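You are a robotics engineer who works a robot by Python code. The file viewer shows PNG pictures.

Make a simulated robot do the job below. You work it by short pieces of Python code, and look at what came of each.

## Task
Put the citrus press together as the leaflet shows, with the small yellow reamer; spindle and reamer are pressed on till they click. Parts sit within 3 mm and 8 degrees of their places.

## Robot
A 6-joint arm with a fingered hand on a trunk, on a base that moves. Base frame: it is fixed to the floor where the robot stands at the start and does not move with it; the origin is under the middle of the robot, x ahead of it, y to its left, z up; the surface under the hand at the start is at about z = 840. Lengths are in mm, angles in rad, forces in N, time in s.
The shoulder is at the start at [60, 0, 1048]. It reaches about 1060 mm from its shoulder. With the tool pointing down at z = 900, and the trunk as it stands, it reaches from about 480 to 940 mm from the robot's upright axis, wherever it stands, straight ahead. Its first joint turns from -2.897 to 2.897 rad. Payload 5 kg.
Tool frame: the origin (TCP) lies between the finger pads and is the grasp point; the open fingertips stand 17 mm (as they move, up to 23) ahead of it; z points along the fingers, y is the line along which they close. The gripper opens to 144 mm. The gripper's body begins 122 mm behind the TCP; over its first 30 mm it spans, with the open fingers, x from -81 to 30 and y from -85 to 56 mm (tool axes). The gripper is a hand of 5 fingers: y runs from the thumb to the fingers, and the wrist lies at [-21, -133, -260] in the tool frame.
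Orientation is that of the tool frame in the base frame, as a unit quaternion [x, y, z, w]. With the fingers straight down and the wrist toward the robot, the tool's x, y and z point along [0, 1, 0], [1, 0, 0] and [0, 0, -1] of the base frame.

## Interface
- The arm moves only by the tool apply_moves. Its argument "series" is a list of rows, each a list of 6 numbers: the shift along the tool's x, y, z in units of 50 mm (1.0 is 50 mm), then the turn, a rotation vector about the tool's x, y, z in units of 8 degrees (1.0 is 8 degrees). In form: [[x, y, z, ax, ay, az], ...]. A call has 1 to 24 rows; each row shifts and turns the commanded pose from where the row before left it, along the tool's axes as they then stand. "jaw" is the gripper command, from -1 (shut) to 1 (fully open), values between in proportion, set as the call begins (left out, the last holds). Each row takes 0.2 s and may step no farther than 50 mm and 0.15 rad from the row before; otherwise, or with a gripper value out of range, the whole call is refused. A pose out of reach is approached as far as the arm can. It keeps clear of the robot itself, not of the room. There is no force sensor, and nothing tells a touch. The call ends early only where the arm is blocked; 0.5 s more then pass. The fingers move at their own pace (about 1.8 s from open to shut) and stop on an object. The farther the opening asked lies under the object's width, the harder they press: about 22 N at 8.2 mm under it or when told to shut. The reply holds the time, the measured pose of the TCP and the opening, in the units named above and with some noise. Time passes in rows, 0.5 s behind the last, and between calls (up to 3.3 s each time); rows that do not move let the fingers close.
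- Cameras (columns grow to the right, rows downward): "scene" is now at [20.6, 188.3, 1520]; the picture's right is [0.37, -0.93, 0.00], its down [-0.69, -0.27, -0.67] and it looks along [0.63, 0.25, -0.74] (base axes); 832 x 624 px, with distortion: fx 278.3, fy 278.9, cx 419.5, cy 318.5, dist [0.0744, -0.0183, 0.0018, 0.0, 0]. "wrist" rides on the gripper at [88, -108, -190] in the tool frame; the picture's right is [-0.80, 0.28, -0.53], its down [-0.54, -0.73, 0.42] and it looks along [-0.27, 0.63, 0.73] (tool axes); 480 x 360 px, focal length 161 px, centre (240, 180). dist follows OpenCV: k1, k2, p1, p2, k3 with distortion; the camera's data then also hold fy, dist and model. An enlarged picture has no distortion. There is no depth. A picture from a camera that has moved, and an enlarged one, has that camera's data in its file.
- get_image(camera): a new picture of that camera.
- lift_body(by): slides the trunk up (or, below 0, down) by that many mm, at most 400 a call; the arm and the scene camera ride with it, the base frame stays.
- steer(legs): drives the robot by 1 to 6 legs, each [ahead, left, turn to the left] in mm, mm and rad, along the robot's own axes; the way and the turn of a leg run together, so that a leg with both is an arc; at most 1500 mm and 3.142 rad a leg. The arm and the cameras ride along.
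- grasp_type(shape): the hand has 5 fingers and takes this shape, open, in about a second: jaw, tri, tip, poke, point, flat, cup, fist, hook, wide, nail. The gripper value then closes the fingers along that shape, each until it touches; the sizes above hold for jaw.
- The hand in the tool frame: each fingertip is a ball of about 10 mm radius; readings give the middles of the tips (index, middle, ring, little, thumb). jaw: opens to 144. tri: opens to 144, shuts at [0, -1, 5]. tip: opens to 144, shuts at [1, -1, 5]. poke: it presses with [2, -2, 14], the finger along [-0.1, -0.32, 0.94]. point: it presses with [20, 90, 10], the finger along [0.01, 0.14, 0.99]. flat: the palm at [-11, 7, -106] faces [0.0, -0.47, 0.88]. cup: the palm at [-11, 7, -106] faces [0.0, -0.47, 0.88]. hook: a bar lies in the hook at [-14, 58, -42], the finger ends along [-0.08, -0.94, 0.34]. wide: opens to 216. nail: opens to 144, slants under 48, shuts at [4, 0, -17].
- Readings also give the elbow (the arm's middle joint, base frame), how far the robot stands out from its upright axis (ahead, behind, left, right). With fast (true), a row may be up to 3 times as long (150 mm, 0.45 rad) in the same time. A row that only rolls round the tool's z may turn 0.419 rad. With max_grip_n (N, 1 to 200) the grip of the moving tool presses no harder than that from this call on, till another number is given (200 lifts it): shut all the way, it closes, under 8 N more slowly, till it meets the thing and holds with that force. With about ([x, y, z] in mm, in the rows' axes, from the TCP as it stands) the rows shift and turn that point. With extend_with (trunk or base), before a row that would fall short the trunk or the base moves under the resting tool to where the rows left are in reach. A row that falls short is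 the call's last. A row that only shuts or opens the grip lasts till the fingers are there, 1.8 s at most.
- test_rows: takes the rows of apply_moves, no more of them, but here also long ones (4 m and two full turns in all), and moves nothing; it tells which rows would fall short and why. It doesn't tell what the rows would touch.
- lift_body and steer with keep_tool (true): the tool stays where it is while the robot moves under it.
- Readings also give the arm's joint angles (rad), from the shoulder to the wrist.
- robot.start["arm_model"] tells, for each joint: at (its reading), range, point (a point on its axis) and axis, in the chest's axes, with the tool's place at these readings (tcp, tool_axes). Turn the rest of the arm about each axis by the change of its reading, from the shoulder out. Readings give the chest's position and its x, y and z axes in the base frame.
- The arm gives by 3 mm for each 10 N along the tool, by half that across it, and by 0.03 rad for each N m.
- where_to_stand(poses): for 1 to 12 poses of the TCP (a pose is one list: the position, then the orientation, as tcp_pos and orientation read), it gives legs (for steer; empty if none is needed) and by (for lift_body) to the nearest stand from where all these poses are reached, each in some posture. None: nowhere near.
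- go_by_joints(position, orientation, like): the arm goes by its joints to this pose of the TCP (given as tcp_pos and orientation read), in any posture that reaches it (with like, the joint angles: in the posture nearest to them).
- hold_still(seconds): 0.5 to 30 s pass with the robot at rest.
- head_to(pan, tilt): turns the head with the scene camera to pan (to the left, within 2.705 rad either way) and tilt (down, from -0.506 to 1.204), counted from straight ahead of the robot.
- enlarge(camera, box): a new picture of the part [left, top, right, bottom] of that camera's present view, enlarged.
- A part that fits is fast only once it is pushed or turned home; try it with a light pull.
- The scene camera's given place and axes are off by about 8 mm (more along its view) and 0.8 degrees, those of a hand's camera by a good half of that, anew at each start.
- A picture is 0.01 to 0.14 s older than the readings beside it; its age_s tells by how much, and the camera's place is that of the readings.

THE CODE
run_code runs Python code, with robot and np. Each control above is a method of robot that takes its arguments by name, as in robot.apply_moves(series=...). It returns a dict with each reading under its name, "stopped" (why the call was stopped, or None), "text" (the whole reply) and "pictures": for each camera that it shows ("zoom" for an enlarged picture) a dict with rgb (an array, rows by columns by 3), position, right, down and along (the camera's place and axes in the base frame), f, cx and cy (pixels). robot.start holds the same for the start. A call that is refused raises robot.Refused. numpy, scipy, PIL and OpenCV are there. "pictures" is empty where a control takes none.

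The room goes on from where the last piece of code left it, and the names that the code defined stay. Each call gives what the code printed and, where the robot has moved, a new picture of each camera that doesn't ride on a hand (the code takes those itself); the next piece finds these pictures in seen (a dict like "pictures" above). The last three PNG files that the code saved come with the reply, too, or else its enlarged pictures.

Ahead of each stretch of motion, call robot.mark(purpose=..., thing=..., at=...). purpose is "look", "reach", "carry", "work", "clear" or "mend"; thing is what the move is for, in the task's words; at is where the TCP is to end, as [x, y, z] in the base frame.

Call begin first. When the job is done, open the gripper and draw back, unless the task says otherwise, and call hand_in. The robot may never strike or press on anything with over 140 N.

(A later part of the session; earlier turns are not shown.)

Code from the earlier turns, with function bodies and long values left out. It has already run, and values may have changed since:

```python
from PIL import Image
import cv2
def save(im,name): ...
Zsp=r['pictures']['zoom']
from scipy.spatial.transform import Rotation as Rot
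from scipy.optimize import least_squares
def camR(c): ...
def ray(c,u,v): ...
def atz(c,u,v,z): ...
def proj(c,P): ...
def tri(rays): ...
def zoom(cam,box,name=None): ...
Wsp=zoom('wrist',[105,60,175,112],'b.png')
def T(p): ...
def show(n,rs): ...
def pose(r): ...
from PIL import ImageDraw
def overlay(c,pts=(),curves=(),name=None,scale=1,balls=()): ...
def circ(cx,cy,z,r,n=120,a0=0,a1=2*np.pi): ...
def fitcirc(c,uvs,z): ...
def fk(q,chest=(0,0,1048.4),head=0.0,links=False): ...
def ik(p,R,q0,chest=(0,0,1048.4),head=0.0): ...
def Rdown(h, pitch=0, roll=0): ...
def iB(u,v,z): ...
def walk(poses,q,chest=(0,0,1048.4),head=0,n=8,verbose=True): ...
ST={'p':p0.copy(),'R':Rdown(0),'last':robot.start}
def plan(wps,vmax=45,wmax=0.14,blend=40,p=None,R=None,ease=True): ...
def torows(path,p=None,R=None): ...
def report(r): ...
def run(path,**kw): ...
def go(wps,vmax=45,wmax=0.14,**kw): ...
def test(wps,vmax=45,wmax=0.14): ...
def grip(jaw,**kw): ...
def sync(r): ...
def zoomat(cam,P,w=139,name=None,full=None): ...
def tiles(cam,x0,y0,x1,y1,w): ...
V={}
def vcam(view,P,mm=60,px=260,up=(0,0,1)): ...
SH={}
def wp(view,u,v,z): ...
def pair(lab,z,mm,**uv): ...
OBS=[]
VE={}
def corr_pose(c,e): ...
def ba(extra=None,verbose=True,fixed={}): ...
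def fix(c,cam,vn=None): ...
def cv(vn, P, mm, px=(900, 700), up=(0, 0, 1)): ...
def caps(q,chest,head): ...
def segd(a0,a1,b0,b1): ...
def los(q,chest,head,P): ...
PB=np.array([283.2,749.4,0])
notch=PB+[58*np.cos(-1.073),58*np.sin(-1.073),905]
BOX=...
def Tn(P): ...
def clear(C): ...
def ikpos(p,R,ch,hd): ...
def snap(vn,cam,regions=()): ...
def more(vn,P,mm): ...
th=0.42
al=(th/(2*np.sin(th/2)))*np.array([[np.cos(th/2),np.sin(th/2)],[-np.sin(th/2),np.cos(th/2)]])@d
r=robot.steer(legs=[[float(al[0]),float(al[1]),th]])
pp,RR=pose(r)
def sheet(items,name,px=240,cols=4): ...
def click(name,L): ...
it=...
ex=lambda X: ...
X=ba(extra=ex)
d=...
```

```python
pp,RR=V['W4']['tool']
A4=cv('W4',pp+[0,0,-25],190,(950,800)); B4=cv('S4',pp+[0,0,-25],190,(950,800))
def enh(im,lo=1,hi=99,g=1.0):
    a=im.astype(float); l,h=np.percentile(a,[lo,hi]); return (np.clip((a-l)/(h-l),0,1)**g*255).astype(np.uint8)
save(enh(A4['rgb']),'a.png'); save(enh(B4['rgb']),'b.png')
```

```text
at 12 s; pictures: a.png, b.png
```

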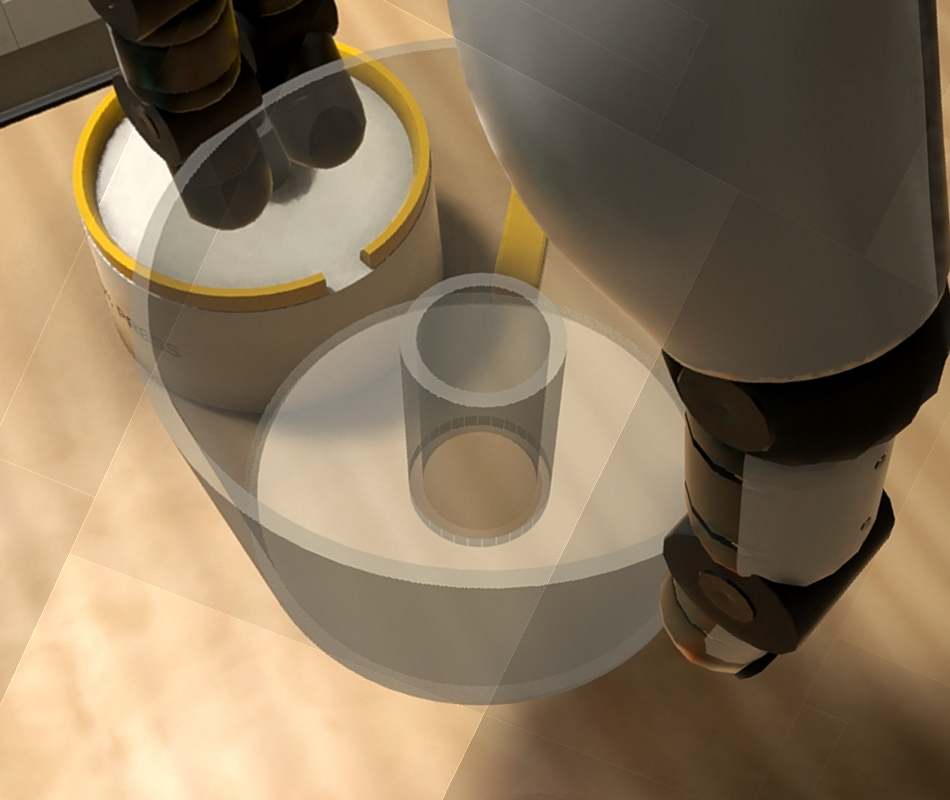

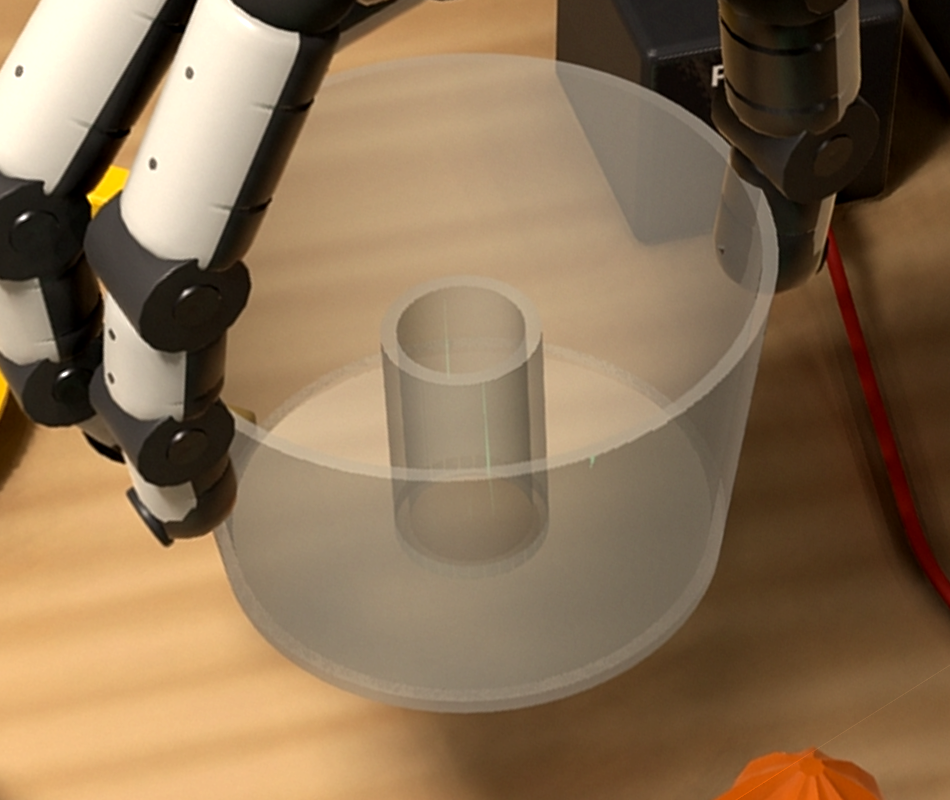

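```python
from scipy.ndimage import map_coordinates, gaussian_filter
def axR(rx,ry): return Rot.from_rotvec([rx,ry,0]).as_matrix()
def circ_res(c,uvs,C,n,r):
    out=[]
    for u,v in uvs:
        o,d=ray(c,u,v); P=o+d*((C-o)@n)/(d@n); e=P-C; L=np.linalg.norm(e); t=np.cross(n,e/L); m=np.cross(t,d); m/=np.linalg.norm(m)
        out.append((L-r)*abs(m@(e/L)))
    return out
def snapedge(c,uvs,C,n,r,w=4):
    # move clicks to the strongest edge along the local normal of the projected circle
    g=gaussian_filter(c['rgb'].astype(float),(1,1,0)); out=[]
    for u,v in uvs:
        o,d=ray(c,u,v); P=o+d*((C-o)@n)/(d@n); e=P-C; t=np.cross(n,e/np.linalg.norm(e))
        q=proj(c,[P,P+0.1*t]); tt=q[1]-q[0]; tt/=np.linalg.norm(tt); nn=np.array([-tt[1],tt[0]])
        s=np.arange(-w,w+.01,.25); prof=np.zeros((len(s),3))
        for k in (-3,-1.5,0,1.5,3):
            pts=np.array([u,v])+k*tt+s[:,None]*nn
            for ch in range(3): prof[:,ch]+=map_coordinates(g[...,ch],[pts[:,1],pts[:,0]],order=1)
        gr=np.linalg.norm(np.gradient(prof,axis=0),axis=1); out.append(np.array([u,v])+s[gr.argmax()]*nn)
    return out
JO=[(A4,'rim',[(440,39),(340,60),(240,118),(165,198),(133,300),(150,400),(215,490),(300,551),(400,581),(500,588),(600,574)]),
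    (A4,'tube',[(483,273),(400,340),(566,340),(483,406),(425,293),(540,387),(424,386)]),
    (A4,'tin',[(483,286),(415,338),(551,339),(483,393)]),
    (A4,'bot',[(330,655),(400,692),(480,704),(560,694),(640,653)]),
    (B4,'rim',[(350,68),(470,53),(600,70),(700,118),(778,255),(745,350),(660,428),(560,467),(440,480),(330,467),(260,439)]),
    (B4,'tube',[(461,276),(381,332),(542,329),(461,385)]),
    (B4,'tin',[(461,287),(397,331),(526,329),(461,375)]),
    (B4,'bot',[(270,640),(350,692),(465,713),(580,693),(670,637)])]
def jugfit(JO,x0,verbose=True):
    def parts(x):
        n=axR(x[3],x[4])[:,2]; O=x[:3]
        return n,{'rim':(O+n*x[5],x[6]),'tube':(O+n*x[7],x[8]),'tin':(O+n*x[7],x[9]),'bot':(O,x[10])}
    def f(x,JO):
        n,D=parts(x); return np.concatenate([circ_res(c,uv,D[k][0],n,D[k][1]) for c,k,uv in JO])
    s=least_squares(f,x0,args=(JO,),loss='soft_l1',f_scale=.3); n,D=parts(s.x)
    J2=[(c,k,snapedge(c,uv,D[k][0],n,D[k][1],3)) for c,k,uv in JO]
    s=least_squares(f,s.x,args=(J2,),loss='soft_l1',f_scale=.3); n,D=parts(s.x)
    if verbose: print(s.x,'tilt deg',np.degrees(s.x[3:5]),'rms',np.sqrt(np.mean(s.fun**2))); print(np.round(s.fun,1))
    return s.x,n,D
xj,nj,Dj=jugfit(JO,np.r_[pp+[0,0,-62],0,0,71,61.5,52,15.7,12.7,52.5])
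print('in tool: bottom',RR.T@(xj[:3]-pp),'axis',np.round(RR.T@nj,4).tolist())
for v,c in (('W4',A4),):
    for hh in (8,10,12,14):
      for uv in [(513,192),(498,268),(544,237),(535,275)]:
        o,d=ray(c,*uv); C=xj[:3]+nj*hh; P=o+d*((C-o)@nj)/(d@nj); e=P-C; print(hh,uv,'ang',round(np.degrees(np.arctan2(e[1],e[0])),1),'r',round(np.linalg.norm(e),1),end=' | ')
      print()
print('tool y heading',np.degrees(np.arctan2(RR[1,1],RR[0,1])))
sheet([('h',v,np.array([516.5+75*np.cos(.878),58.4+75*np.sin(.878),875]),110) for v in ('S0','W0','W1','W2')],'a.png',px=480,cols=2)
```

```text
[342.83 582.12 969.17  -0.04   0.01  75.22  61.77  55.28  15.9   12.67  51.74] tilt deg [-2.3   0.53] rms 0.18518190660114212
[-0.1  0.1 -1.1 -0.2  0.  -0.1 -0.   0.2 -0.   0.   0.  -0.   0.1 -0.1 -0.   0.   0.   0.1 -0.1  0.1 -0.1  0.1  0.1 -0.1 -0.1 -0.1 -0.1  0.   0.1
  0.1  0.2  0.2 -0.   0.  -0.1 -0.1  0.   0.   0.1  0.1 -0.3 -0.   0.   0.  -0.1  0.   0.2 -0.   0.  -0.   0.1]
in tool: bottom [-1.76 -0.15 62.92] axis [-0.0281, 0.0288, -0.9992]
8 (513, 192) ang 78.2 r 82.8 | 8 (498, 268) ang 79.7 r 57.0 | 8 (544, 237) ang 70.6 r 68.9 | 8 (535, 275) ang 70.3 r 56.3 | 
10 (513, 192) ang 78.1 r 80.9 | 10 (498, 268) ang 79.6 r 55.4 | 10 (544, 237) ang 70.4 r 67.2 | 10 (535, 275) ang 70.0 r 54.7 | 
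12 (513, 192) ang 78.0 r 79.0 | 12 (498, 268) ang 79.5 r 53.7 | 12 (544, 237) ang 70.2 r 65.4 | 12 (535, 275) ang 69.7 r 53.0 | 
14 (513, 192) ang 77.9 r 77.1 | 14 (498, 268) ang 79.4 r 52.0 | 14 (544, 237) ang 69.9 r 63.6 | 14 (535, 275) ang 69.4 r 51.4 | 
tool y heading 123.82640354211459
at 12 s; pictures: a.png
```

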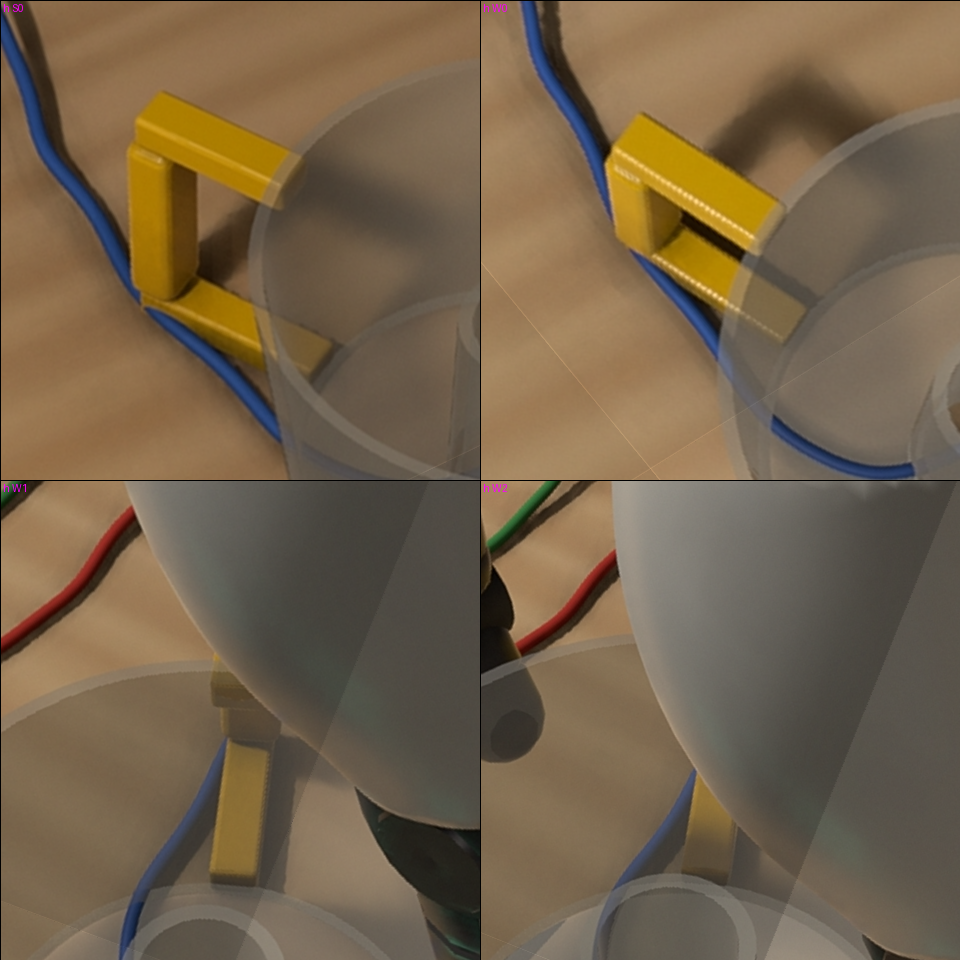

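```python
def frame(n,hdeg):
    x=np.array([np.cos(np.radians(hdeg)),np.sin(np.radians(hdeg)),0]); x-=n*(x@n); x/=np.linalg.norm(x); return np.stack([x,np.cross(n,x),n],1)
Rtj=RR.T@frame(nj,74.75); ptj=RR.T@(xj[:3]-pp)
HUB=X['hub'].copy(); UP=np.array([0,0,1.])
def toolfor(Pobj,Robj,Rt,pt):
    R=Robj@Rt.T; return np.array(Pobj,float)-R@pt,R
pt,Rt=toolfor([HUB[0],HUB[1],934],frame(UP,-60.07),Rtj,ptj); print(pt,Rot.from_matrix(Rt).as_euler('zyx',degrees=True))
Rm=ST['R']@Rot.from_rotvec(0.88*Rot.from_matrix(ST['R'].T@Rt).as_rotvec()).as_matrix()
wps=[(pt+[2,-6,22],Rm),(pt,Rt)]
test(wps)
robot.mark(purpose='carry',thing='jug',at=pt.round().tolist())
r=go(wps)
pp,RR=pose(r)
snap('W5','wrist',[(pp+[0,0,-55],230),(iB(752,529,850),170),(X['yel'],70),(iB(945,23,900),130),(X['orange'],60)]); snap('S5','scene',[(pp+[0,0,-55],230)])
A5=cv('W5',pp+[0,0,-60],200,(950,850)); B5=cv('S5',pp+[0,0,-60],220,(950,850))
save(enh(A5['rgb']),'a.png'); save(enh(B5['rgb']),'b.png')
```

```text
[282.74 751.97 996.83] [-78.99   1.32 178.1 ]
19 rows
every row is in reach
fingertips at the last pose, as now bent (base frame): [[349.0, 751.0, 992.0], [345.0, 727.0, 993.0], [267.0, 722.0, 1090.0], [262.0, 705.0, 1097.0], [217.0, 765.0, 990.0]]
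t 16.2 tcp [282.5 752.1 996.5] dp [-0.24  0.13 -0.33] drot(deg,world) [-0.36 -0.1   0.03] open 111.8 stopped None
   q [-0.723, 0.106, 0.0, 1.911, -1.124, 1.306, 1.306] chest [-107.2, 320.4, 1048.3]
at 16 s; pictures: scene, a.png, b.png
```

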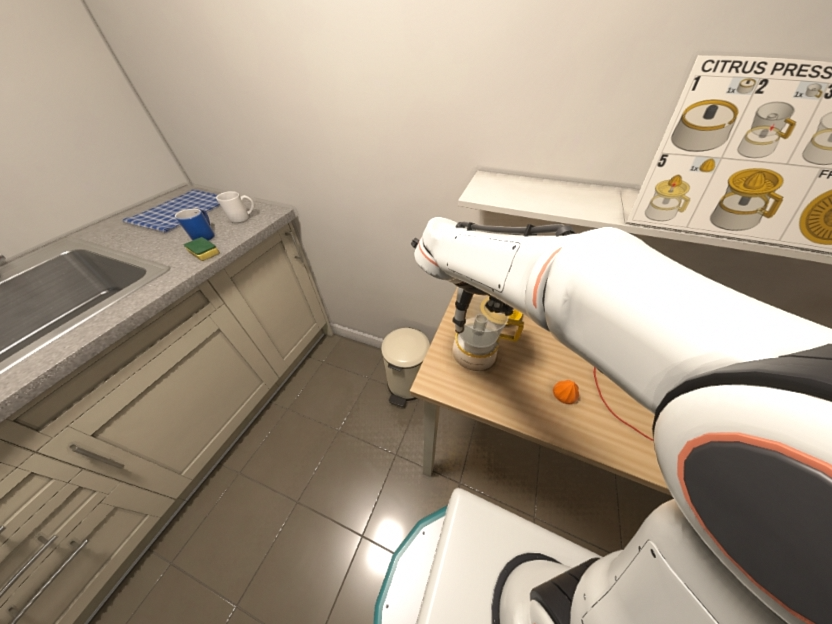

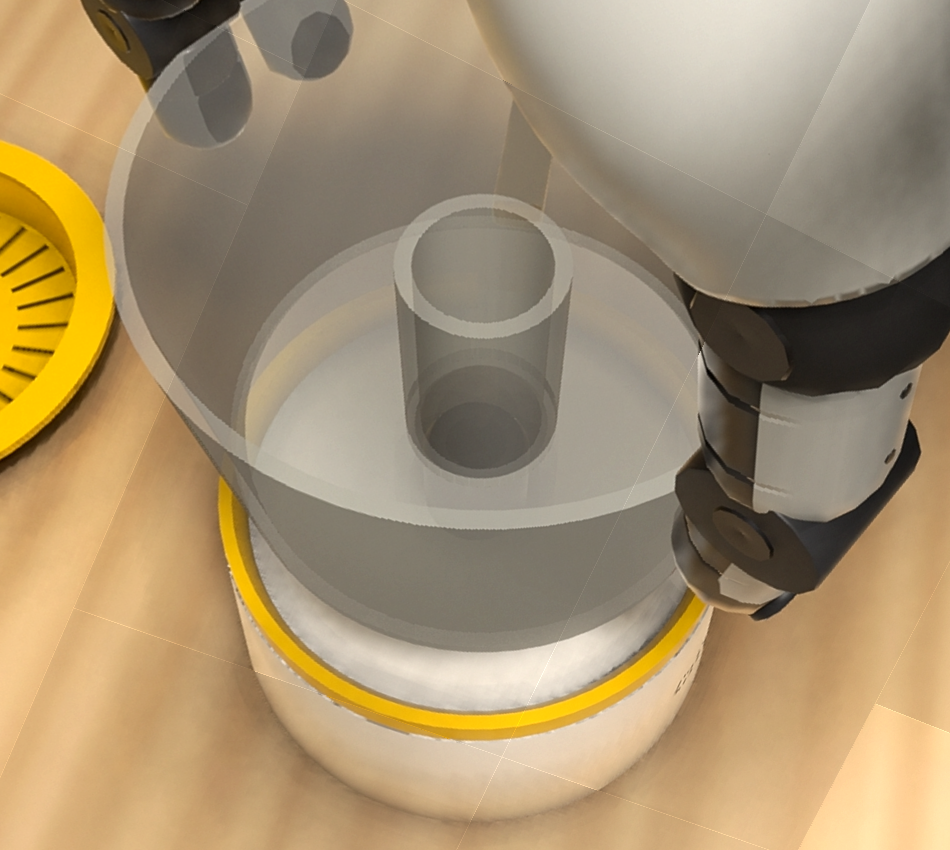

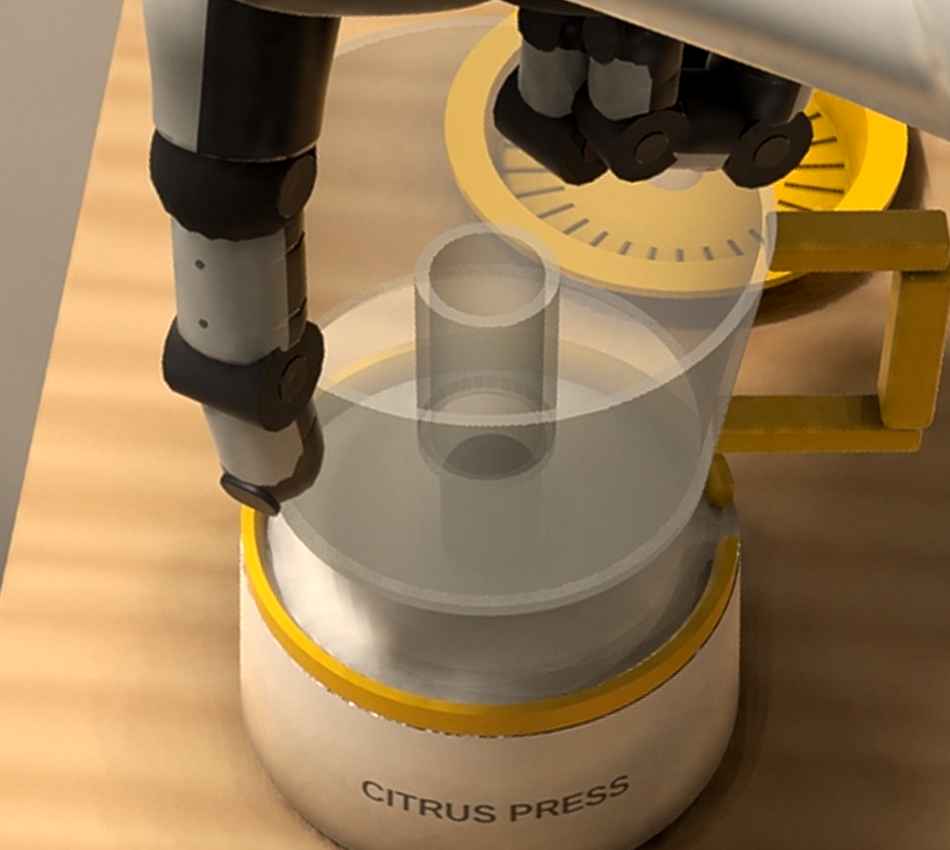

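```python
JO=[(A5,'rim',[(200,24),(135,110),(104,230),(125,330),(180,410),(270,479),(370,517),(480,529),(590,517),(665,495)]),
    (A5,'tube',[(483,194),(393,265),(574,267),(483,338)]),
    (A5,'tin',[(483,209),(411,264),(555,266),(483,323)]),
    (A5,'bot',[(310,590),(400,640),(480,652),(570,638),(650,597)]),
    (B5,'rim',[(380,32),(470,16),(777,230),(745,312),(680,382),(590,417),(500,427),(400,416),(335,394)]),
    (B5,'tube',[(487,222),(414,274),(561,275),(487,327)]),
    (B5,'tin',[(487,233),(429,274),(546,274),(487,316)]),
    (B5,'bot',[(330,566),(400,601),(485,615),(580,598),(650,561)])]
xj2,nj2,Dj=jugfit(JO,np.r_[pp+RR@ptj,0,0,xj[5:]])
print('in tool: bottom',RR.T@(xj2[:3]-pp),'axis',np.round(RR.T@nj2,4).tolist())
def rimfit(c,uv,z):
    f0,_=fitcirc(c,uv,z); uv=snapedge(c,uv,f0[:3],UP,f0[3],3); return fitcirc(c,uv,z)
print(rimfit(A5,[(218,510),(232,570),(270,640),(350,703),(470,728),(580,705),(660,660),(702,606)],905.8))
print(rimfit(B5,[(241,530),(255,590),(300,655),(390,703),(490,718),(600,698),(690,645),(736,560)],905.8))
for hh in (75,72,70):
  for uv in [(777,212),(942,210),(775,246),(948,247)]:
    o,d=ray(B5,*uv); C=xj2[:3]+nj2*hh; P=o+d*((C-o)@nj2)/(d@nj2); e=P-C; print(hh,'ang',round(np.degrees(np.arctan2(e[1],e[0])),1),'r',round(np.linalg.norm(e),1),end=' | ')
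  print()
for hh in (10,):
  for uv in [(513,100),(499,190),(550,160),(544,205)]:
    o,d=ray(A5,*uv); C=xj2[:3]+nj2*hh; P=o+d*((C-o)@nj2)/(d@nj2); e=P-C; print(hh,'ang',round(np.degrees(np.arctan2(e[1],e[0])),1),'r',round(np.linalg.norm(e),1),end=' | ')
save(cv2.resize(V['W5']['full']['rgb'],None,fx=2,fy=2,interpolation=cv2.INTER_CUBIC),'a.png')
```

```text
[283.09 749.14 932.14   0.    -0.    76.01  62.2   55.93  15.91  12.81  51.64] tilt deg [ 0.09 -0.11] rms 0.33775891264701746
[ 1.9  0.2  0.3 -0.   0.  -0.  -0.  -0.1  0.  -0.   0.4  0.1  0.  -0.1  0.2  0.1 -0.1 -0.2  0.1 -0.1 -0.2 -0.   0.1 -0.3 -0.4 -0.2 -0.2  0.6  0.2
 -0.1 -0.  -0.  -0.2  0.  -0.2  0.1 -0.2  0.2 -0.2  0.2  0.2  0.1  0.  -0.1 -0.1]
in tool: bottom [-0.61 -0.9  64.42] axis [-0.0358, 0.0301, -0.9989]
(array([284.68, 749.32, 905.8 ,  59.37]), array([-0.2, -0.1,  0.6, -0.2, -0.1, -0.2,  0. ,  0.1]))
(array([282.84, 748.2 , 905.8 ,  59.34]), array([-0.1, -0.2,  0.5, -0. , -0.2, -0.3,  0.3, -0.1]))
75 ang -61.3 r 62.2 | 75 ang -60.9 r 97.8 | 75 ang -70.7 r 62.1 | 75 ang -67.3 r 98.6 | 
72 ang -58.5 r 62.7 | 72 ang -59.1 r 98.5 | 72 ang -68.0 r 62.0 | 72 ang -65.6 r 99.0 | 
70 ang -56.7 r 63.1 | 70 ang -58.0 r 99.0 | 70 ang -66.2 r 62.1 | 70 ang -64.5 r 99.2 | 
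10 ang -56.7 r 84.7 | 10 ang -55.7 r 56.6 | 10 ang -65.3 r 67.5 | 10 ang -66.9 r 54.0 |
at 16 s; pictures: a.png
```

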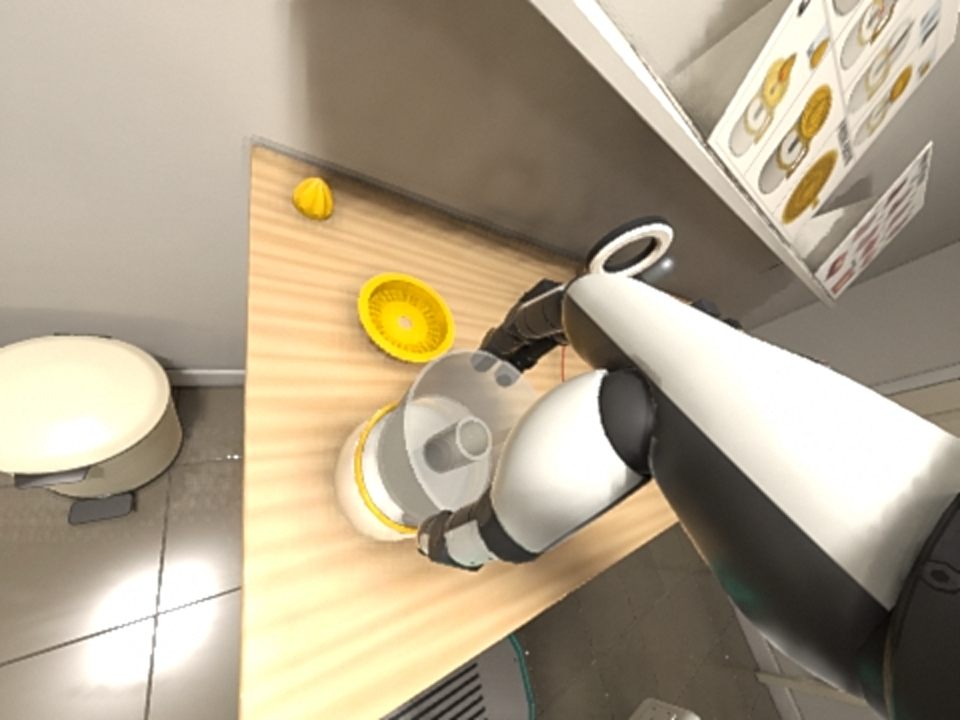

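```python
Rt=Rot.from_euler('z',0.8,degrees=True).as_matrix()@ST['R']; p1=ST['p']+[1.6,0.1,0]
robot.mark(purpose='carry',thing='jug',at=(p1+[0,0,-36]).round().tolist())
r=go([(p1+[0,0,-4],Rt,4),(p1+[0,0,-36.5],None,6)])
print(r['fingertips'])
pp,RR=pose(r)
snap('W6','wrist',[(pp+[0,0,-45],220)]); snap('S6','scene',[(pp+[0,0,-45],230)])
A6=cv('W6',pp+[0,0,-45],200,(950,850)); B6=cv('S6',pp+[10,-20,-45],200,(950,850))
save(enh(A6['rgb']),'a.png'); save(enh(B6['rgb']),'b.png')
```

```text
t 18.1 tcp [283.6 753.2 961. ] dp [-0.74  1.13  0.67] drot(deg,world) [-0.51  0.09 -0.21] open 111.7 stopped None
   q [-0.721, 0.15, 0.0, 1.955, -1.129, 1.222, 1.391] chest [-107.2, 320.3, 1048.3]
[[11.8, 66.0, 5.8], [-12.8, 67.1, 5.9], [-35.4, -5.8, -92.9], [-52.8, -7.4, -99.8], [-0.2, -66.7, 2.9]]
at 18 s; pictures: scene, a.png, b.png
```

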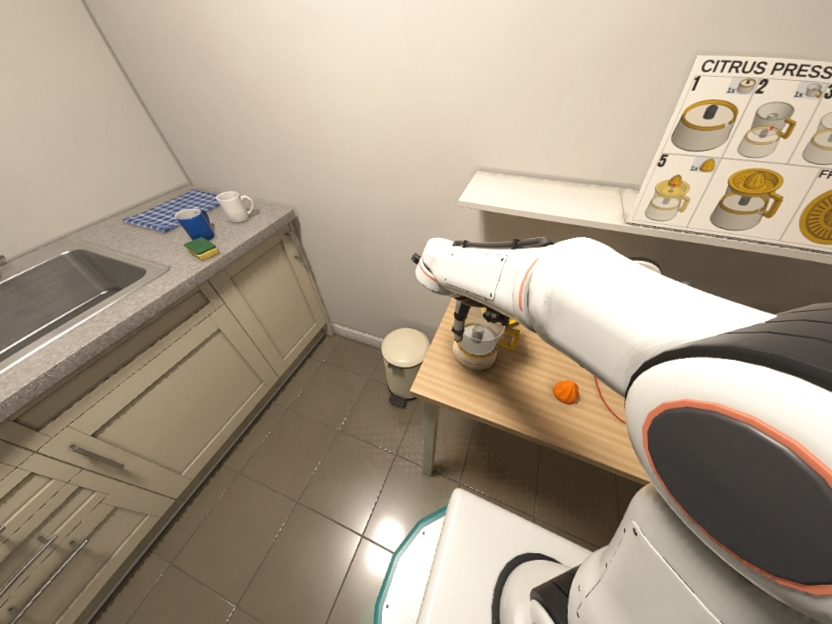

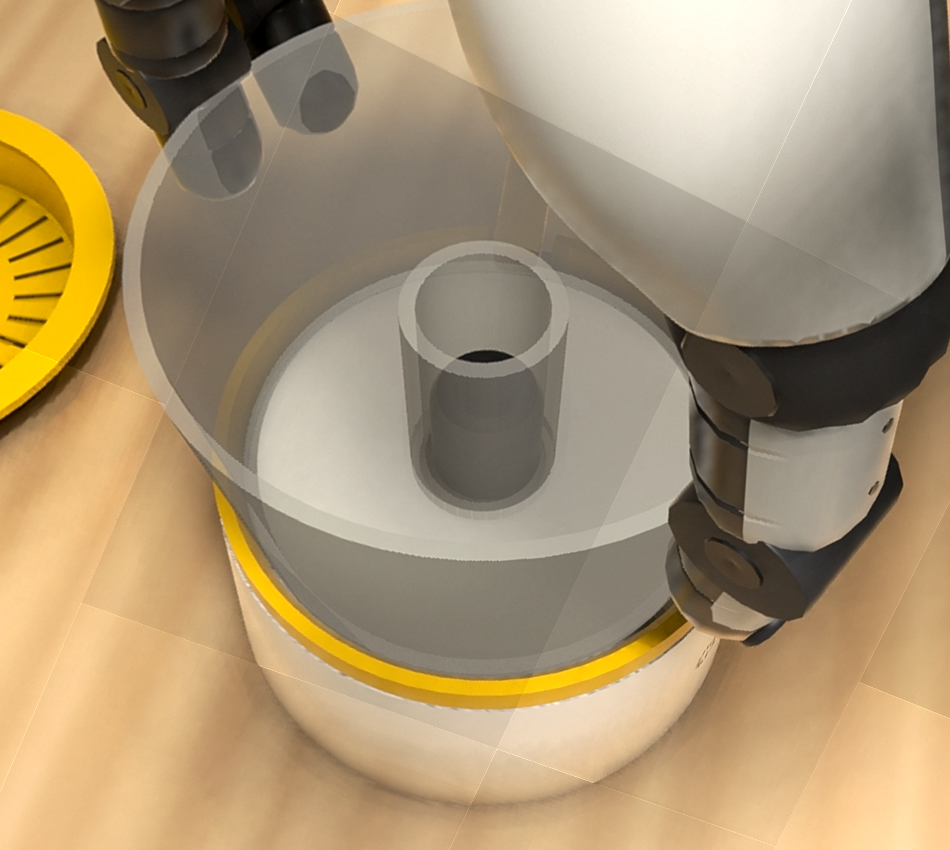

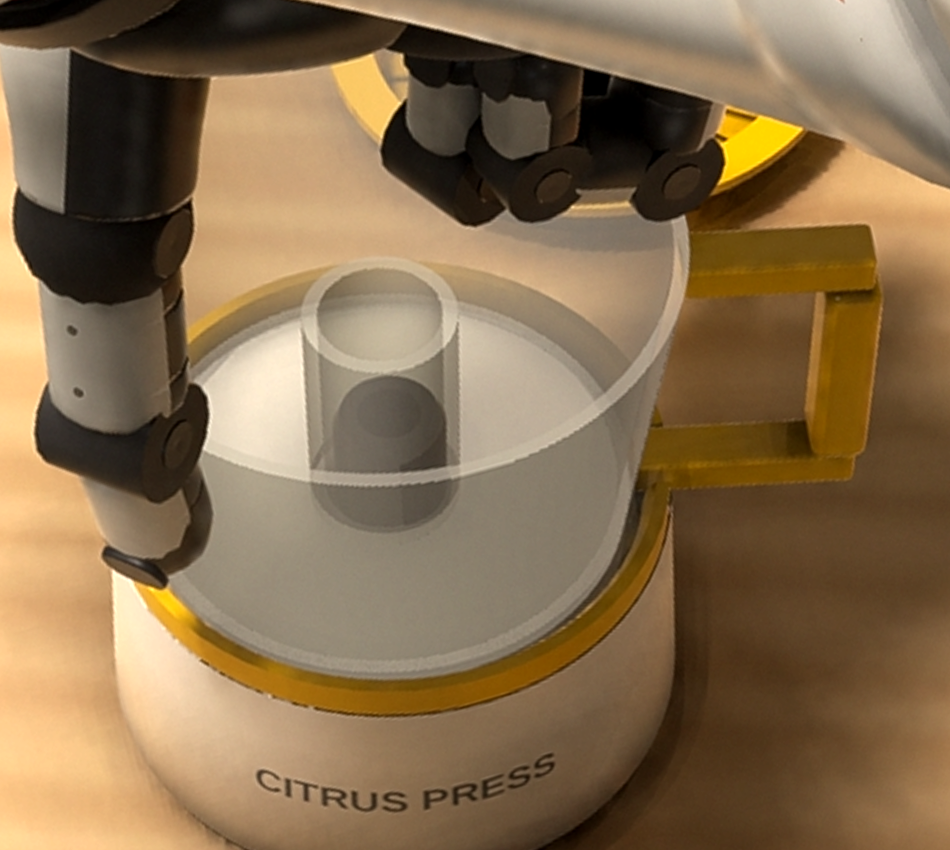

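```python
JO=[(A6,'rim',[(250,62),(160,155),(122,280),(145,375),(205,460),(290,523),(390,554),(480,561),(580,552),(660,529)]),
    (A6,'tube',[(484,240),(398,308),(570,309),(484,377)]),
    (A6,'tin',[(484,254),(415,307),(552,308),(484,363)]),
    (B6,'rim',[(689,260),(665,340),(600,420),(510,467),(380,486),(290,477),(220,454)]),
    (B6,'tube',[(381,256),(302,314),(459,314),(381,372)]),
    (B6,'tin',[(381,267),(318,313),(443,313),(381,360)])]
def jugfit2(JO,x0):
    def parts(x):
        n=axR(x[3],x[4])[:,2]; O=x[:3]
        return n,{'rim':(O+n*75.4,62.0),'tube':(O+n*55.5,15.9),'tin':(O+n*55.5,12.75),'bot':(O,51.7)}
    def f(x,JO):
        n,D=parts(x); return np.concatenate([circ_res(c,uv,D[k][0],n,D[k][1]) for c,k,uv in JO])
    s=least_squares(f,x0,args=(JO,),loss='soft_l1',f_scale=.3); n,D=parts(s.x)
    J2=[(c,k,snapedge(c,uv,D[k][0],n,D[k][1],3)) for c,k,uv in JO]
    s=least_squares(f,s.x,args=(J2,),loss='soft_l1',f_scale=.3); n,D=parts(s.x)
    print(s.x[:3],'tube top',D['tube'][0],'tilt deg',np.degrees(s.x[3:5]),'rms',np.sqrt(np.mean(s.fun**2))); return s.x
jugfit2(JO,np.r_[pp+RR@ptj,0,0])
wa=[(215,500),(240,560),(290,625),(370,675),(480,695),(580,680),(660,641)]
wb=[(140,590),(200,648),(300,686),(390,695),(500,675),(600,620),(660,540)]
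for z in (904,905.8): print(rimfit(A6,wa,z)); print(rimfit(B6,wb,z))
```

```text
[284.62 749.82 897.1 ] tube top [284.22 749.98 952.6 ] tilt deg [-0.16 -0.41] rms 0.32072688123234244
(array([284.98, 747.62, 904.  ,  60.19]), array([-0.1,  0.2, -0.1, -0.1,  0. ,  0. , -0. ]))
(array([286.86, 751.27, 904.  ,  62.88]), array([-0.3,  0.4, -0.2,  0. ,  0.1, -0.3,  0.2]))
(array([284.3 , 748.49, 905.8 ,  59.74]), array([-0.1,  0.2, -0.1, -0.1,  0. ,  0. , -0. ]))
(array([285.54, 750.55, 905.8 ,  62.7 ]), array([-0.3,  0.4, -0.2,  0. ,  0.1, -0.3,  0.2]))
at 18 s; pictures: none, as the robot has not moved
```

```python
p1=ST['p']+[0.2,-1.0,-1.0]
r=go([(p1,None,3)])
robot.mark(purpose='clear',thing='jug',at=[p1[0]+10,p1[1]-25,1050])
path=[(ST['p'].copy(),ST['R'])]*2+plan([(p1+[0,0,35],None,20),(p1+[10,-25,90],None)],vmax=35)
r=run(path,jaw=1)
pp,RR=pose(r)
CH=np.array(r['chest position']); HD=0.4193
snap('S7','scene',[(HUB+[0,0,10],220),(iB(945,23,900),130)]); snap('W7','wrist',[(HUB+[0,0,10],220),(X['str'],170),(X['yel'],70)])
save(enh(cv('S7',HUB+[10,-20,5],220,(900,800))['rgb']),'a.png'); save(enh(cv('W7',HUB+[0,0,5],200,(900,800))['rgb']),'b.png')
qn=np.array(r['joint angles']); print('fk check',fk(qn,CH,HD)[0]-pp)
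for h in (85,95):
  q=np.array([0.7,0.4,0,1.8,-1.6,-0.9,0.4])
  for P in (iB(690,-20,1000),iB(870,0,955),iB(945,23,945),iB(945,23,917),iB(940,20,950),iB(890,0,995)):
    q,e=ik(P,Rdown(h,0,-60),q,CH,HD); print(h,T(P).round(),q,round(e,1),clear(caps(q,CH,HD)))
```

```text
t 18.5 tcp [283.5 750.4 960. ] dp [-1.04 -0.67  0.67] drot(deg,world) [-0.36 -0.09 -0.36] open 111.7 stopped None
   q [-0.717, 0.147, 0.0, 1.96, -1.127, 1.216, 1.393] chest [-107.3, 320.3, 1048.3]
t 21.6 tcp [ 292.8  726.4 1049.1] dp [-1.74  0.33 -0.23] drot(deg,world) [-0.19  0.06 -0.2 ] open 142.2 stopped None
   q [-0.672, 0.009, 0.0, 1.89, -1.108, 1.365, 1.15] chest [-107.3, 320.2, 1048.3]
fk check [ 0.21 -1.32  1.27]
85 [ 690.  -20. 1000.] [ 0.82  0.34  0.    1.89 -1.32 -1.05  0.09] 0.0 {}
85 [870.   0. 955.] [ 0.58  0.72  0.    1.42 -1.35 -0.83  0.15] 0.0 {'shelf': (54, 6), 'switch': (37, 8), 'micbase': (59, 9), 'mic': (16, 5)}
85 [945.  23. 945.] [ 0.49  0.88  0.    1.15 -1.45 -0.74  0.29] 0.0 {'shelf': (45, 3), 'wall': (5, 10), 'switch': (45, 8), 'mic': (20, 5)}
85 [945.  23. 917.] [ 0.49  0.92  0.    1.16 -1.39 -0.74  0.21] 0.0 {'wall': (5, 10), 'switch': (21, 7), 'micbase': (44, 5), 'mic': (20, 5), 'table': (56, 10)}
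85 [940.  20. 950.] [ 0.5   0.87  0.    1.17 -1.45 -0.75  0.29] 0.0 {'shelf': (43, 3), 'wall': (10, 10), 'switch': (46, 8), 'mic': (20, 5)}
85 [890.   0. 995.] [ 0.57  0.71  0.    1.31 -1.46 -0.82  0.31] 0.0 {'shelf': (10, 6), 'mic': (16, 5)}
95 [ 690.  -20. 1000.] [ 0.86  0.43  0.    1.76 -1.4  -1.27  0.19] 0.0 {}
95 [870.   0. 955.] [ 0.63  0.8   0.    1.27 -1.44 -1.06  0.29] 0.0 {'shelf': (56, 6), 'switch': (33, 10), 'micbase': (54, 9), 'mic': (19, 9)}
95 [945.  23. 945.] [ 0.55  0.98  0.    0.99 -1.52 -0.99  0.43] 0.0 {'shelf': (44, 3), 'wall': (15, 10), 'switch': (49, 7), 'mic': (27, 5)}
95 [945.  23. 917.] [ 0.55  1.01  0.    0.99 -1.49 -0.98  0.37] 0.0 {'wall': (15, 10), 'switch': (21, 7), 'micbase': (41, 5), 'mic': (27, 5), 'table': (56, 10)}
95 [940.  20. 950.] [ 0.55  0.96  0.    1.   -1.52 -1.    0.43] 0.0 {'shelf': (42, 3), 'wall': (20, 10), 'switch': (51, 8), 'mic': (27, 5)}
95 [890.   0. 995.] [ 0.62  0.81  0.    1.16 -1.51 -1.07  0.43] 0.0 {'shelf': (11, 6), 'mic': (26, 9)}
at 22 s; pictures: scene, a.png, b.png
```

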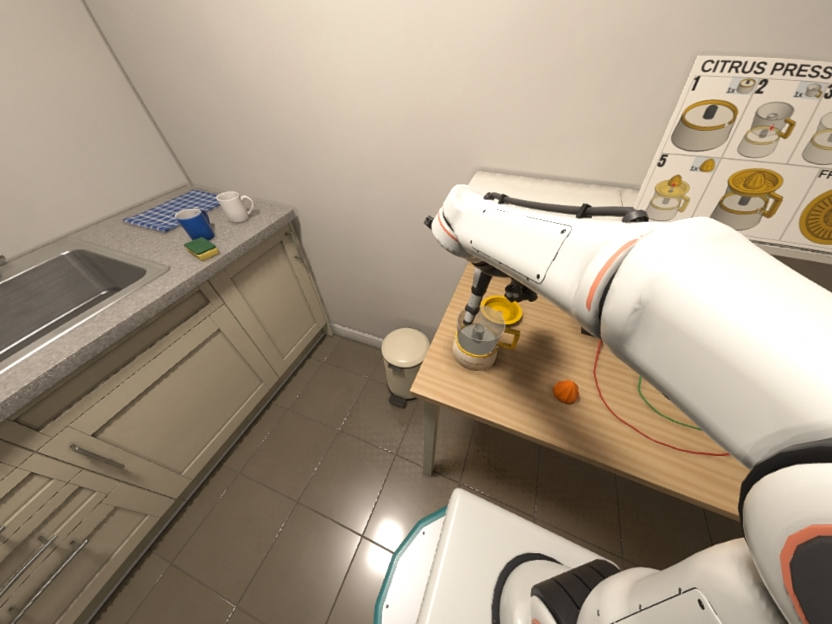

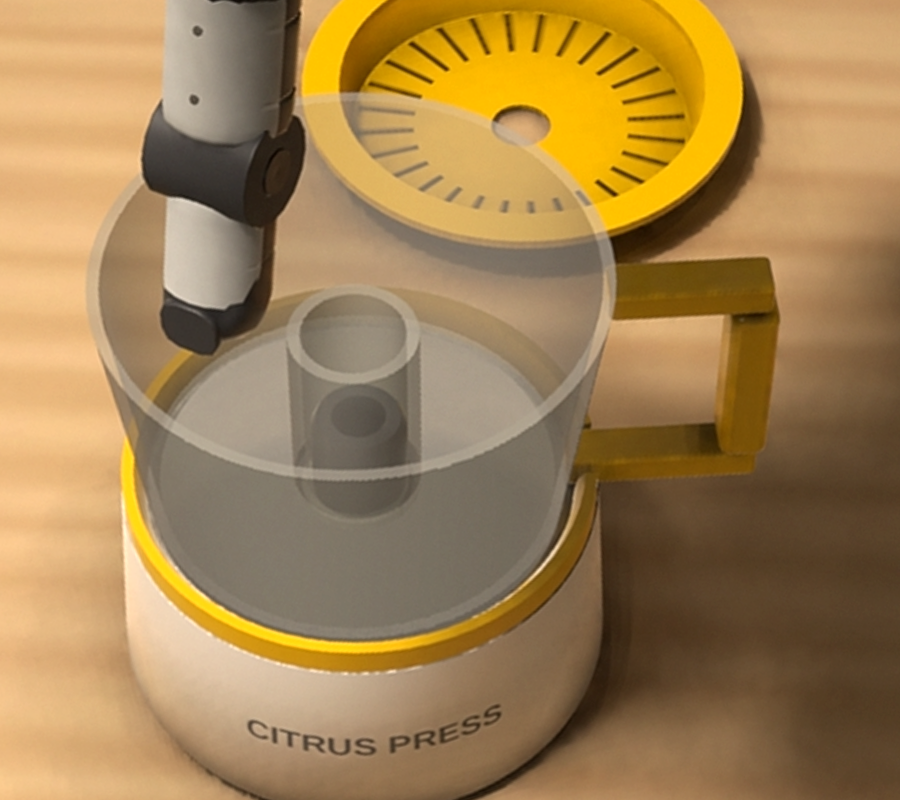

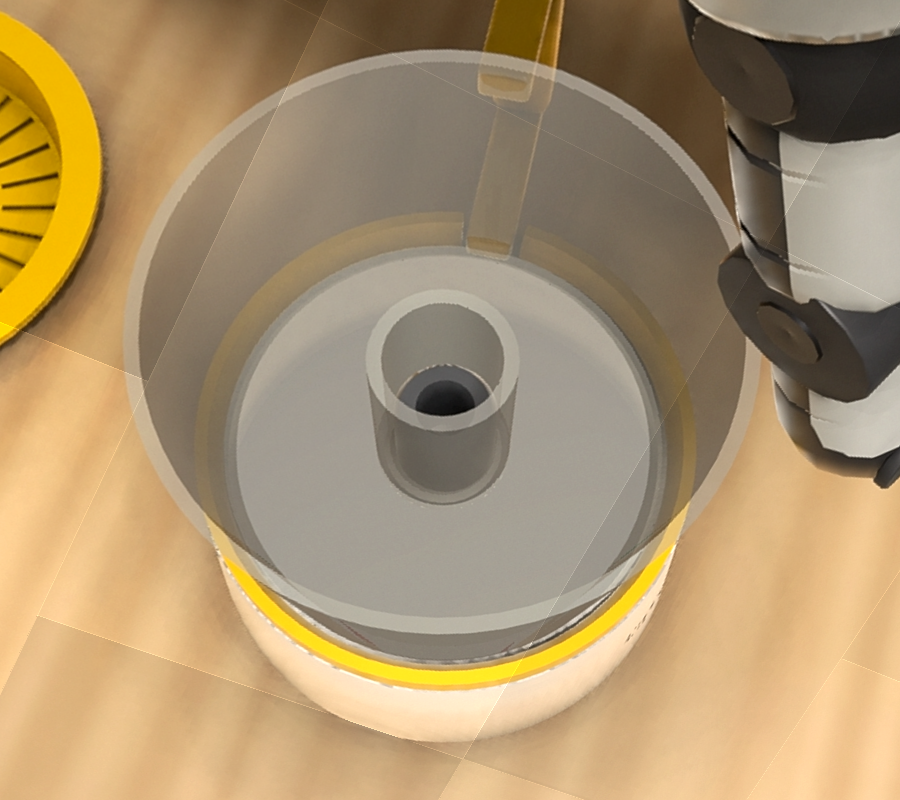

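```python
sheet([('hub','W7',X['hub'],40),('hub','S7',X['hub'],40),('str','W7',X['str'],50),('str','W5',X['str'],50),('yel','W7',X['yel'],50),('yel','W5',X['yel'],50),('str','S7',X['str'],50),('sp','S4',iB(945,23,915),90)],'a.png')
qpre,e=ik(iB(680,-20,1000),Rdown(95,0,-60),np.array([0.86,0.43,0,1.76,-1.4,-1.27,0.19]),CH,HD)
for s in np.linspace(0,1,11):
    q=qn+(qpre-qn)*s; print(round(s,1),T(fk(q,CH,HD)[0]).round(),clear(caps(q,CH,HD)))
```

```text
0.0 [ 563.  542. 1050.] {}
0.1 [ 640.  494. 1052.] {}
0.2 [ 704.  437. 1054.] {'shelf': (20, 9)}
0.3 [ 755.  374. 1055.] {'shelf': (-11, 9), 'ring': (32, 10)}
0.4 [ 791.  309. 1054.] {'shelf': (-24, 9), 'ring': (11, 10)}
0.5 [ 811.  242. 1051.] {'shelf': (-28, 6), 'mic': (49, 8), 'ring': (4, 8)}
0.6 [ 816.  178. 1045.] {'shelf': (-28, 6), 'mic': (-1, 8), 'ring': (-2, 9)}
0.7 [ 804.  118. 1036.] {'shelf': (-11, 6), 'mic': (1, 10), 'ring': (-23, 9)}
0.8 [ 778.   63. 1025.] {'shelf': (25, 6), 'mic': (-20, 10), 'ring': (22, 9)}
0.9 [ 736.   17. 1013.] {'mic': (24, 9)}
1.0 [ 680.  -20. 1000.] {}
at 22 s; pictures: a.png
```

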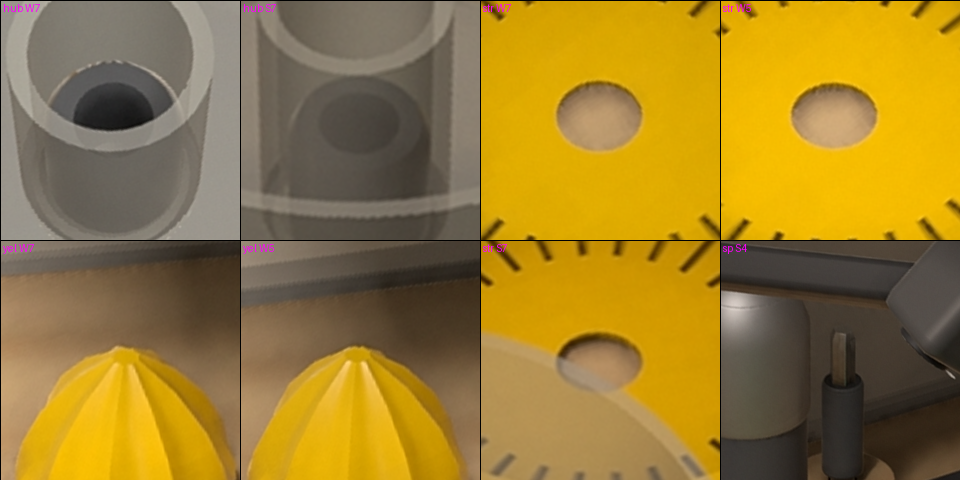

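```python
click('a.png',[('hub',113,116),('hub',360,123),('str',599,116),('str',834,116),('yel',125,355),('yel',357,354),('str',599,362),('sp',843,336)])
for c,vn,uv in ((Zsp,'S0',(392,205)),(Wsp,'W0',(230,96))): OBS.append(('sp',vn,camR(c)@ray(c,*uv)[1]))
X=ba(extra=ex)
BOX['press']=((500,470,840),(630,632,975))
for tgt,h in (((540,60,1020),95),((520,0,1020),95),((540,0,1020),85),((560,100,1030),95),((520,60,1020),90)):
    qpre,e=ik(iB(*tgt),Rdown(h,0,-60),np.array([0.86,0.43,0,1.76,-1.4,-1.27,0.19]),CH,HD); print(tgt,h,qpre,round(e,1))
    m={}; um=0
    for s in np.linspace(0,1,21):
        q=qn+(qpre-qn)*s; um=max(um,T(fk(q,CH,HD)[0])[0])
        for k,v in clear(caps(q,CH,HD)).items(): m[k]=min(m.get(k,99),v[0])
    print('   ',m,um)
```

```text
cost 17.5
scene [-3.15 -1.42  9.04 -2.44 12.21  5.23] sd [1.17 3.04 3.18 1.91 1.36 1.16]
wrist [ 2.42 -3.31  4.17  1.66  2.82 -0.76] sd [2.28 1.91 3.04 1.91 1.79 1.43]
       P [584.04 551.59 895.08] T [758.26 265.31 895.08] sd [0.9  1.21 4.2 ]
       U [793.78 100.42 893.17] T [ 765.68 -232.17  893.17] sd [1.64 0.82 4.32]
   camBL [774.93 137.74 839.02] T [ 763.7  -190.41  839.02] sd [1.43 0.88 4.24]
   camTL [778.19 138.68 904.62] T [ 767.05 -190.89  904.62] sd [1.43 0.82 4.26]
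   camTR [812.57  63.96 904.68] T [ 767.95 -273.13  904.68] sd [1.66 0.84 4.27]
     hub [284.5  748.33 922.76] T [565.06 567.14 922.76] sd [0.65 0.65 4.12]
  leafBL [ 601.11  622.93 1172.68] T [ 802.96  323.48 1172.68] sd [0.96 0.96 4.18]
  leafIn [ 607.15  615.42 1178.87] T [ 805.41  314.16 1178.87] sd [0.96 0.95 4.18]
     mic [ 671.43  454.71 1055.34] T [ 798.52  141.2  1055.34] sd [1.7  1.42 4.3 ]
      nA [306.44 693.01 905.69] T [562.52 507.69 905.69] sd [0.67 0.74 4.12]
      nB [320.9  701.46 905.71] T [579.17 509.5  905.71] sd [0.68 0.76 4.12]
     nBb [321.16 701.16 898.38] T [579.29 509.12 898.38] sd [0.7  0.81 4.15]
     nBi [317.8  705.8  897.81] T [578.1  514.72 897.81] sd [0.69 0.82 4.15]
  orange [352.99 507.18 891.53] T [529.2  319.03 891.53] sd [0.61 0.65 4.12]
    ring [ 615.38  550.59 1033.73] T [ 786.48  251.61 1033.73] sd [1.11 1.27 4.23]
   shFLb [ 433.71  980.69 1150.36] T [ 796.08  718.4  1150.36] sd [1.03 1.29 4.2 ]
   shFLt [ 433.56  980.56 1166.97] T [ 795.9   718.35 1166.97] sd [1.04 1.31 4.2 ]
      sp [852.64 405.56 928.2 ] T [943.91  22.4  928.2 ] sd [2.09 1.12 4.37]
     str [471.64 789.8  840.63] T [752.83 528.65 840.63] sd [0.77 0.73 4.15]
     tFL [ 67.19 788.35 837.46] T [382.98 692.34 837.46] sd [0.84 0.98 4.14]
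    tube [517.24  58.27 891.56] T [ 496.01 -157.83  891.56] sd [0.71 0.65 4.2 ]
     yel [581.4  953.25 881.1 ] T [919.73 633.09 881.1 ] sd [1.12 0.98 4.2 ]
[('ring', 'S0', np.float64(1.8)), ('camBL', 'S0', np.float64(0.8)), ('camBL', 'W1', np.float64(0.8)), ('sp', 'S4', np.float64(1.7))]
(540, 60, 1020) 95 [ 1.02  0.02  0.    2.24 -1.4  -1.41  0.12] 0.0
    {'press': 53, 'shelf': 11, 'ring': -20, 'mic': 9} 731.016155983122
(520, 0, 1020) 95 [ 1.14  0.13  0.    2.11 -1.43 -1.52  0.16] 0.0
    {'press': 55, 'shelf': -5, 'ring': -20, 'mic': -10} 751.8887247125713
(540, 0, 1020) 85 [ 1.06  0.05  0.    2.21 -1.37 -1.28  0.1 ] 0.0
    {'press': 52, 'shelf': 14, 'ring': -20, 'mic': -6} 727.9269110593941
(560, 100, 1030) 95 [ 0.92 -0.05  0.    2.3  -1.38 -1.32  0.13] 0.0
    {'press': 54, 'shelf': 13, 'ring': -20, 'mic': 32} 721.7826733313451
(520, 60, 1020) 90 [ 1.05 -0.06  0.    2.33 -1.38 -1.35  0.1 ] 0.0
    {'press': 52, 'shelf': 21, 'ring': -14, 'mic': 17} 712.6530018184781
at 22 s; pictures: none, as the robot has not moved
```

```python
def wristpath(q0,q1,Pfun,N):
    qs=[];q=q0.copy()
    ss=np.linspace(0,1,N+1)[1:]; ss=0.65*ss+0.35*(0.5-0.5*np.cos(np.pi*ss))
    for s in ss:
        q[4:]=q0[4:]+(q1[4:]-q0[4:])*s
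        def f(x):
            qq=q.copy(); qq[[0,1,3]]=x; return fk(qq,CH,HD)[0]-Pfun(s)
        q[[0,1,3]]=least_squares(f,q[[0,1,3]]).x; qs.append(q.copy())
    return qs
Ppre=iB(690,-20,1000); Rsp=Rdown(95,0,-60)
qpre,e=ik(Ppre,Rsp,np.array([0.86,0.43,0,1.76,-1.4,-1.27,0.19]),CH,HD)
Pa=fk(qn,CH,HD)[0]; Pm=iB(610,150,1050)
qs=wristpath(qn,qpre,lambda s:(1-s)**2*Pa+2*s*(1-s)*Pm+s*s*Ppre,24)
path=[fk(q,CH,HD) for q in qs]; path[-1]=(Ppre,Rsp)
rows=np.array(torows(path)); print(np.linalg.norm(rows[:,:3],axis=1).max()*50,np.radians(8)*np.linalg.norm(rows[:,3:],axis=1).max())
for q in qs[1::2]: print(q,T(fk(q,CH,HD)[0]).round(),clear(caps(q,CH,HD)))
t=robot.test_rows(series=rows.tolist()); print(t.keys(),t['text'])
```

```text
30.95484373828164 0.09599298860165206
[-0.59 -0.09  0.    2.02 -1.13  1.21  1.09] [ 569.  496. 1050.] {'press': (56, 8)}
[-0.49 -0.19  0.    2.14 -1.15  1.02  1.02] [ 576.  443. 1049.] {'press': (52, 8)}
[-0.34 -0.27  0.    2.25 -1.17  0.8   0.94] [ 585.  385. 1048.] {}
[-0.17 -0.31  0.    2.32 -1.2   0.56  0.86] [ 595.  324. 1046.] {}
[ 0.02 -0.31  0.    2.36 -1.22  0.31  0.76] [ 606.  264. 1042.] {}
[ 0.21 -0.26  0.    2.35 -1.25  0.05  0.67] [ 618.  206. 1038.] {}
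[ 0.38 -0.18  0.    2.31 -1.28 -0.22  0.57] [ 631.  152. 1032.] {}
[ 0.53 -0.07  0.    2.24 -1.31 -0.47  0.48] [ 644.  104. 1026.] {}
[ 0.66  0.06  0.    2.14 -1.33 -0.71  0.39] [ 657.   63. 1019.] {'mic': (58, 10)}
[ 0.75  0.19  0.    2.02 -1.36 -0.93  0.31] [ 669.   29. 1012.] {}
[ 0.82  0.32  0.    1.89 -1.38 -1.12  0.24] [ 680.    1. 1006.] {}
[ 0.86  0.43  0.    1.76 -1.4  -1.27  0.19] [ 690.  -20. 1000.] {}
dict_keys(['stopped', 'text', 'every row is in reach', 'fingertips at the last pose, as now bent (base frame)', 'pictures']) every row is in reach
fingertips at the last pose, as now bent (base frame): [[628.0, 344.0, 987.0], [641.0, 347.0, 1008.0], [587.0, 250.0, 1070.0], [587.0, 248.0, 1088.0], [647.0, 181.0, 999.0]]
at 22 s; pictures: scene
```

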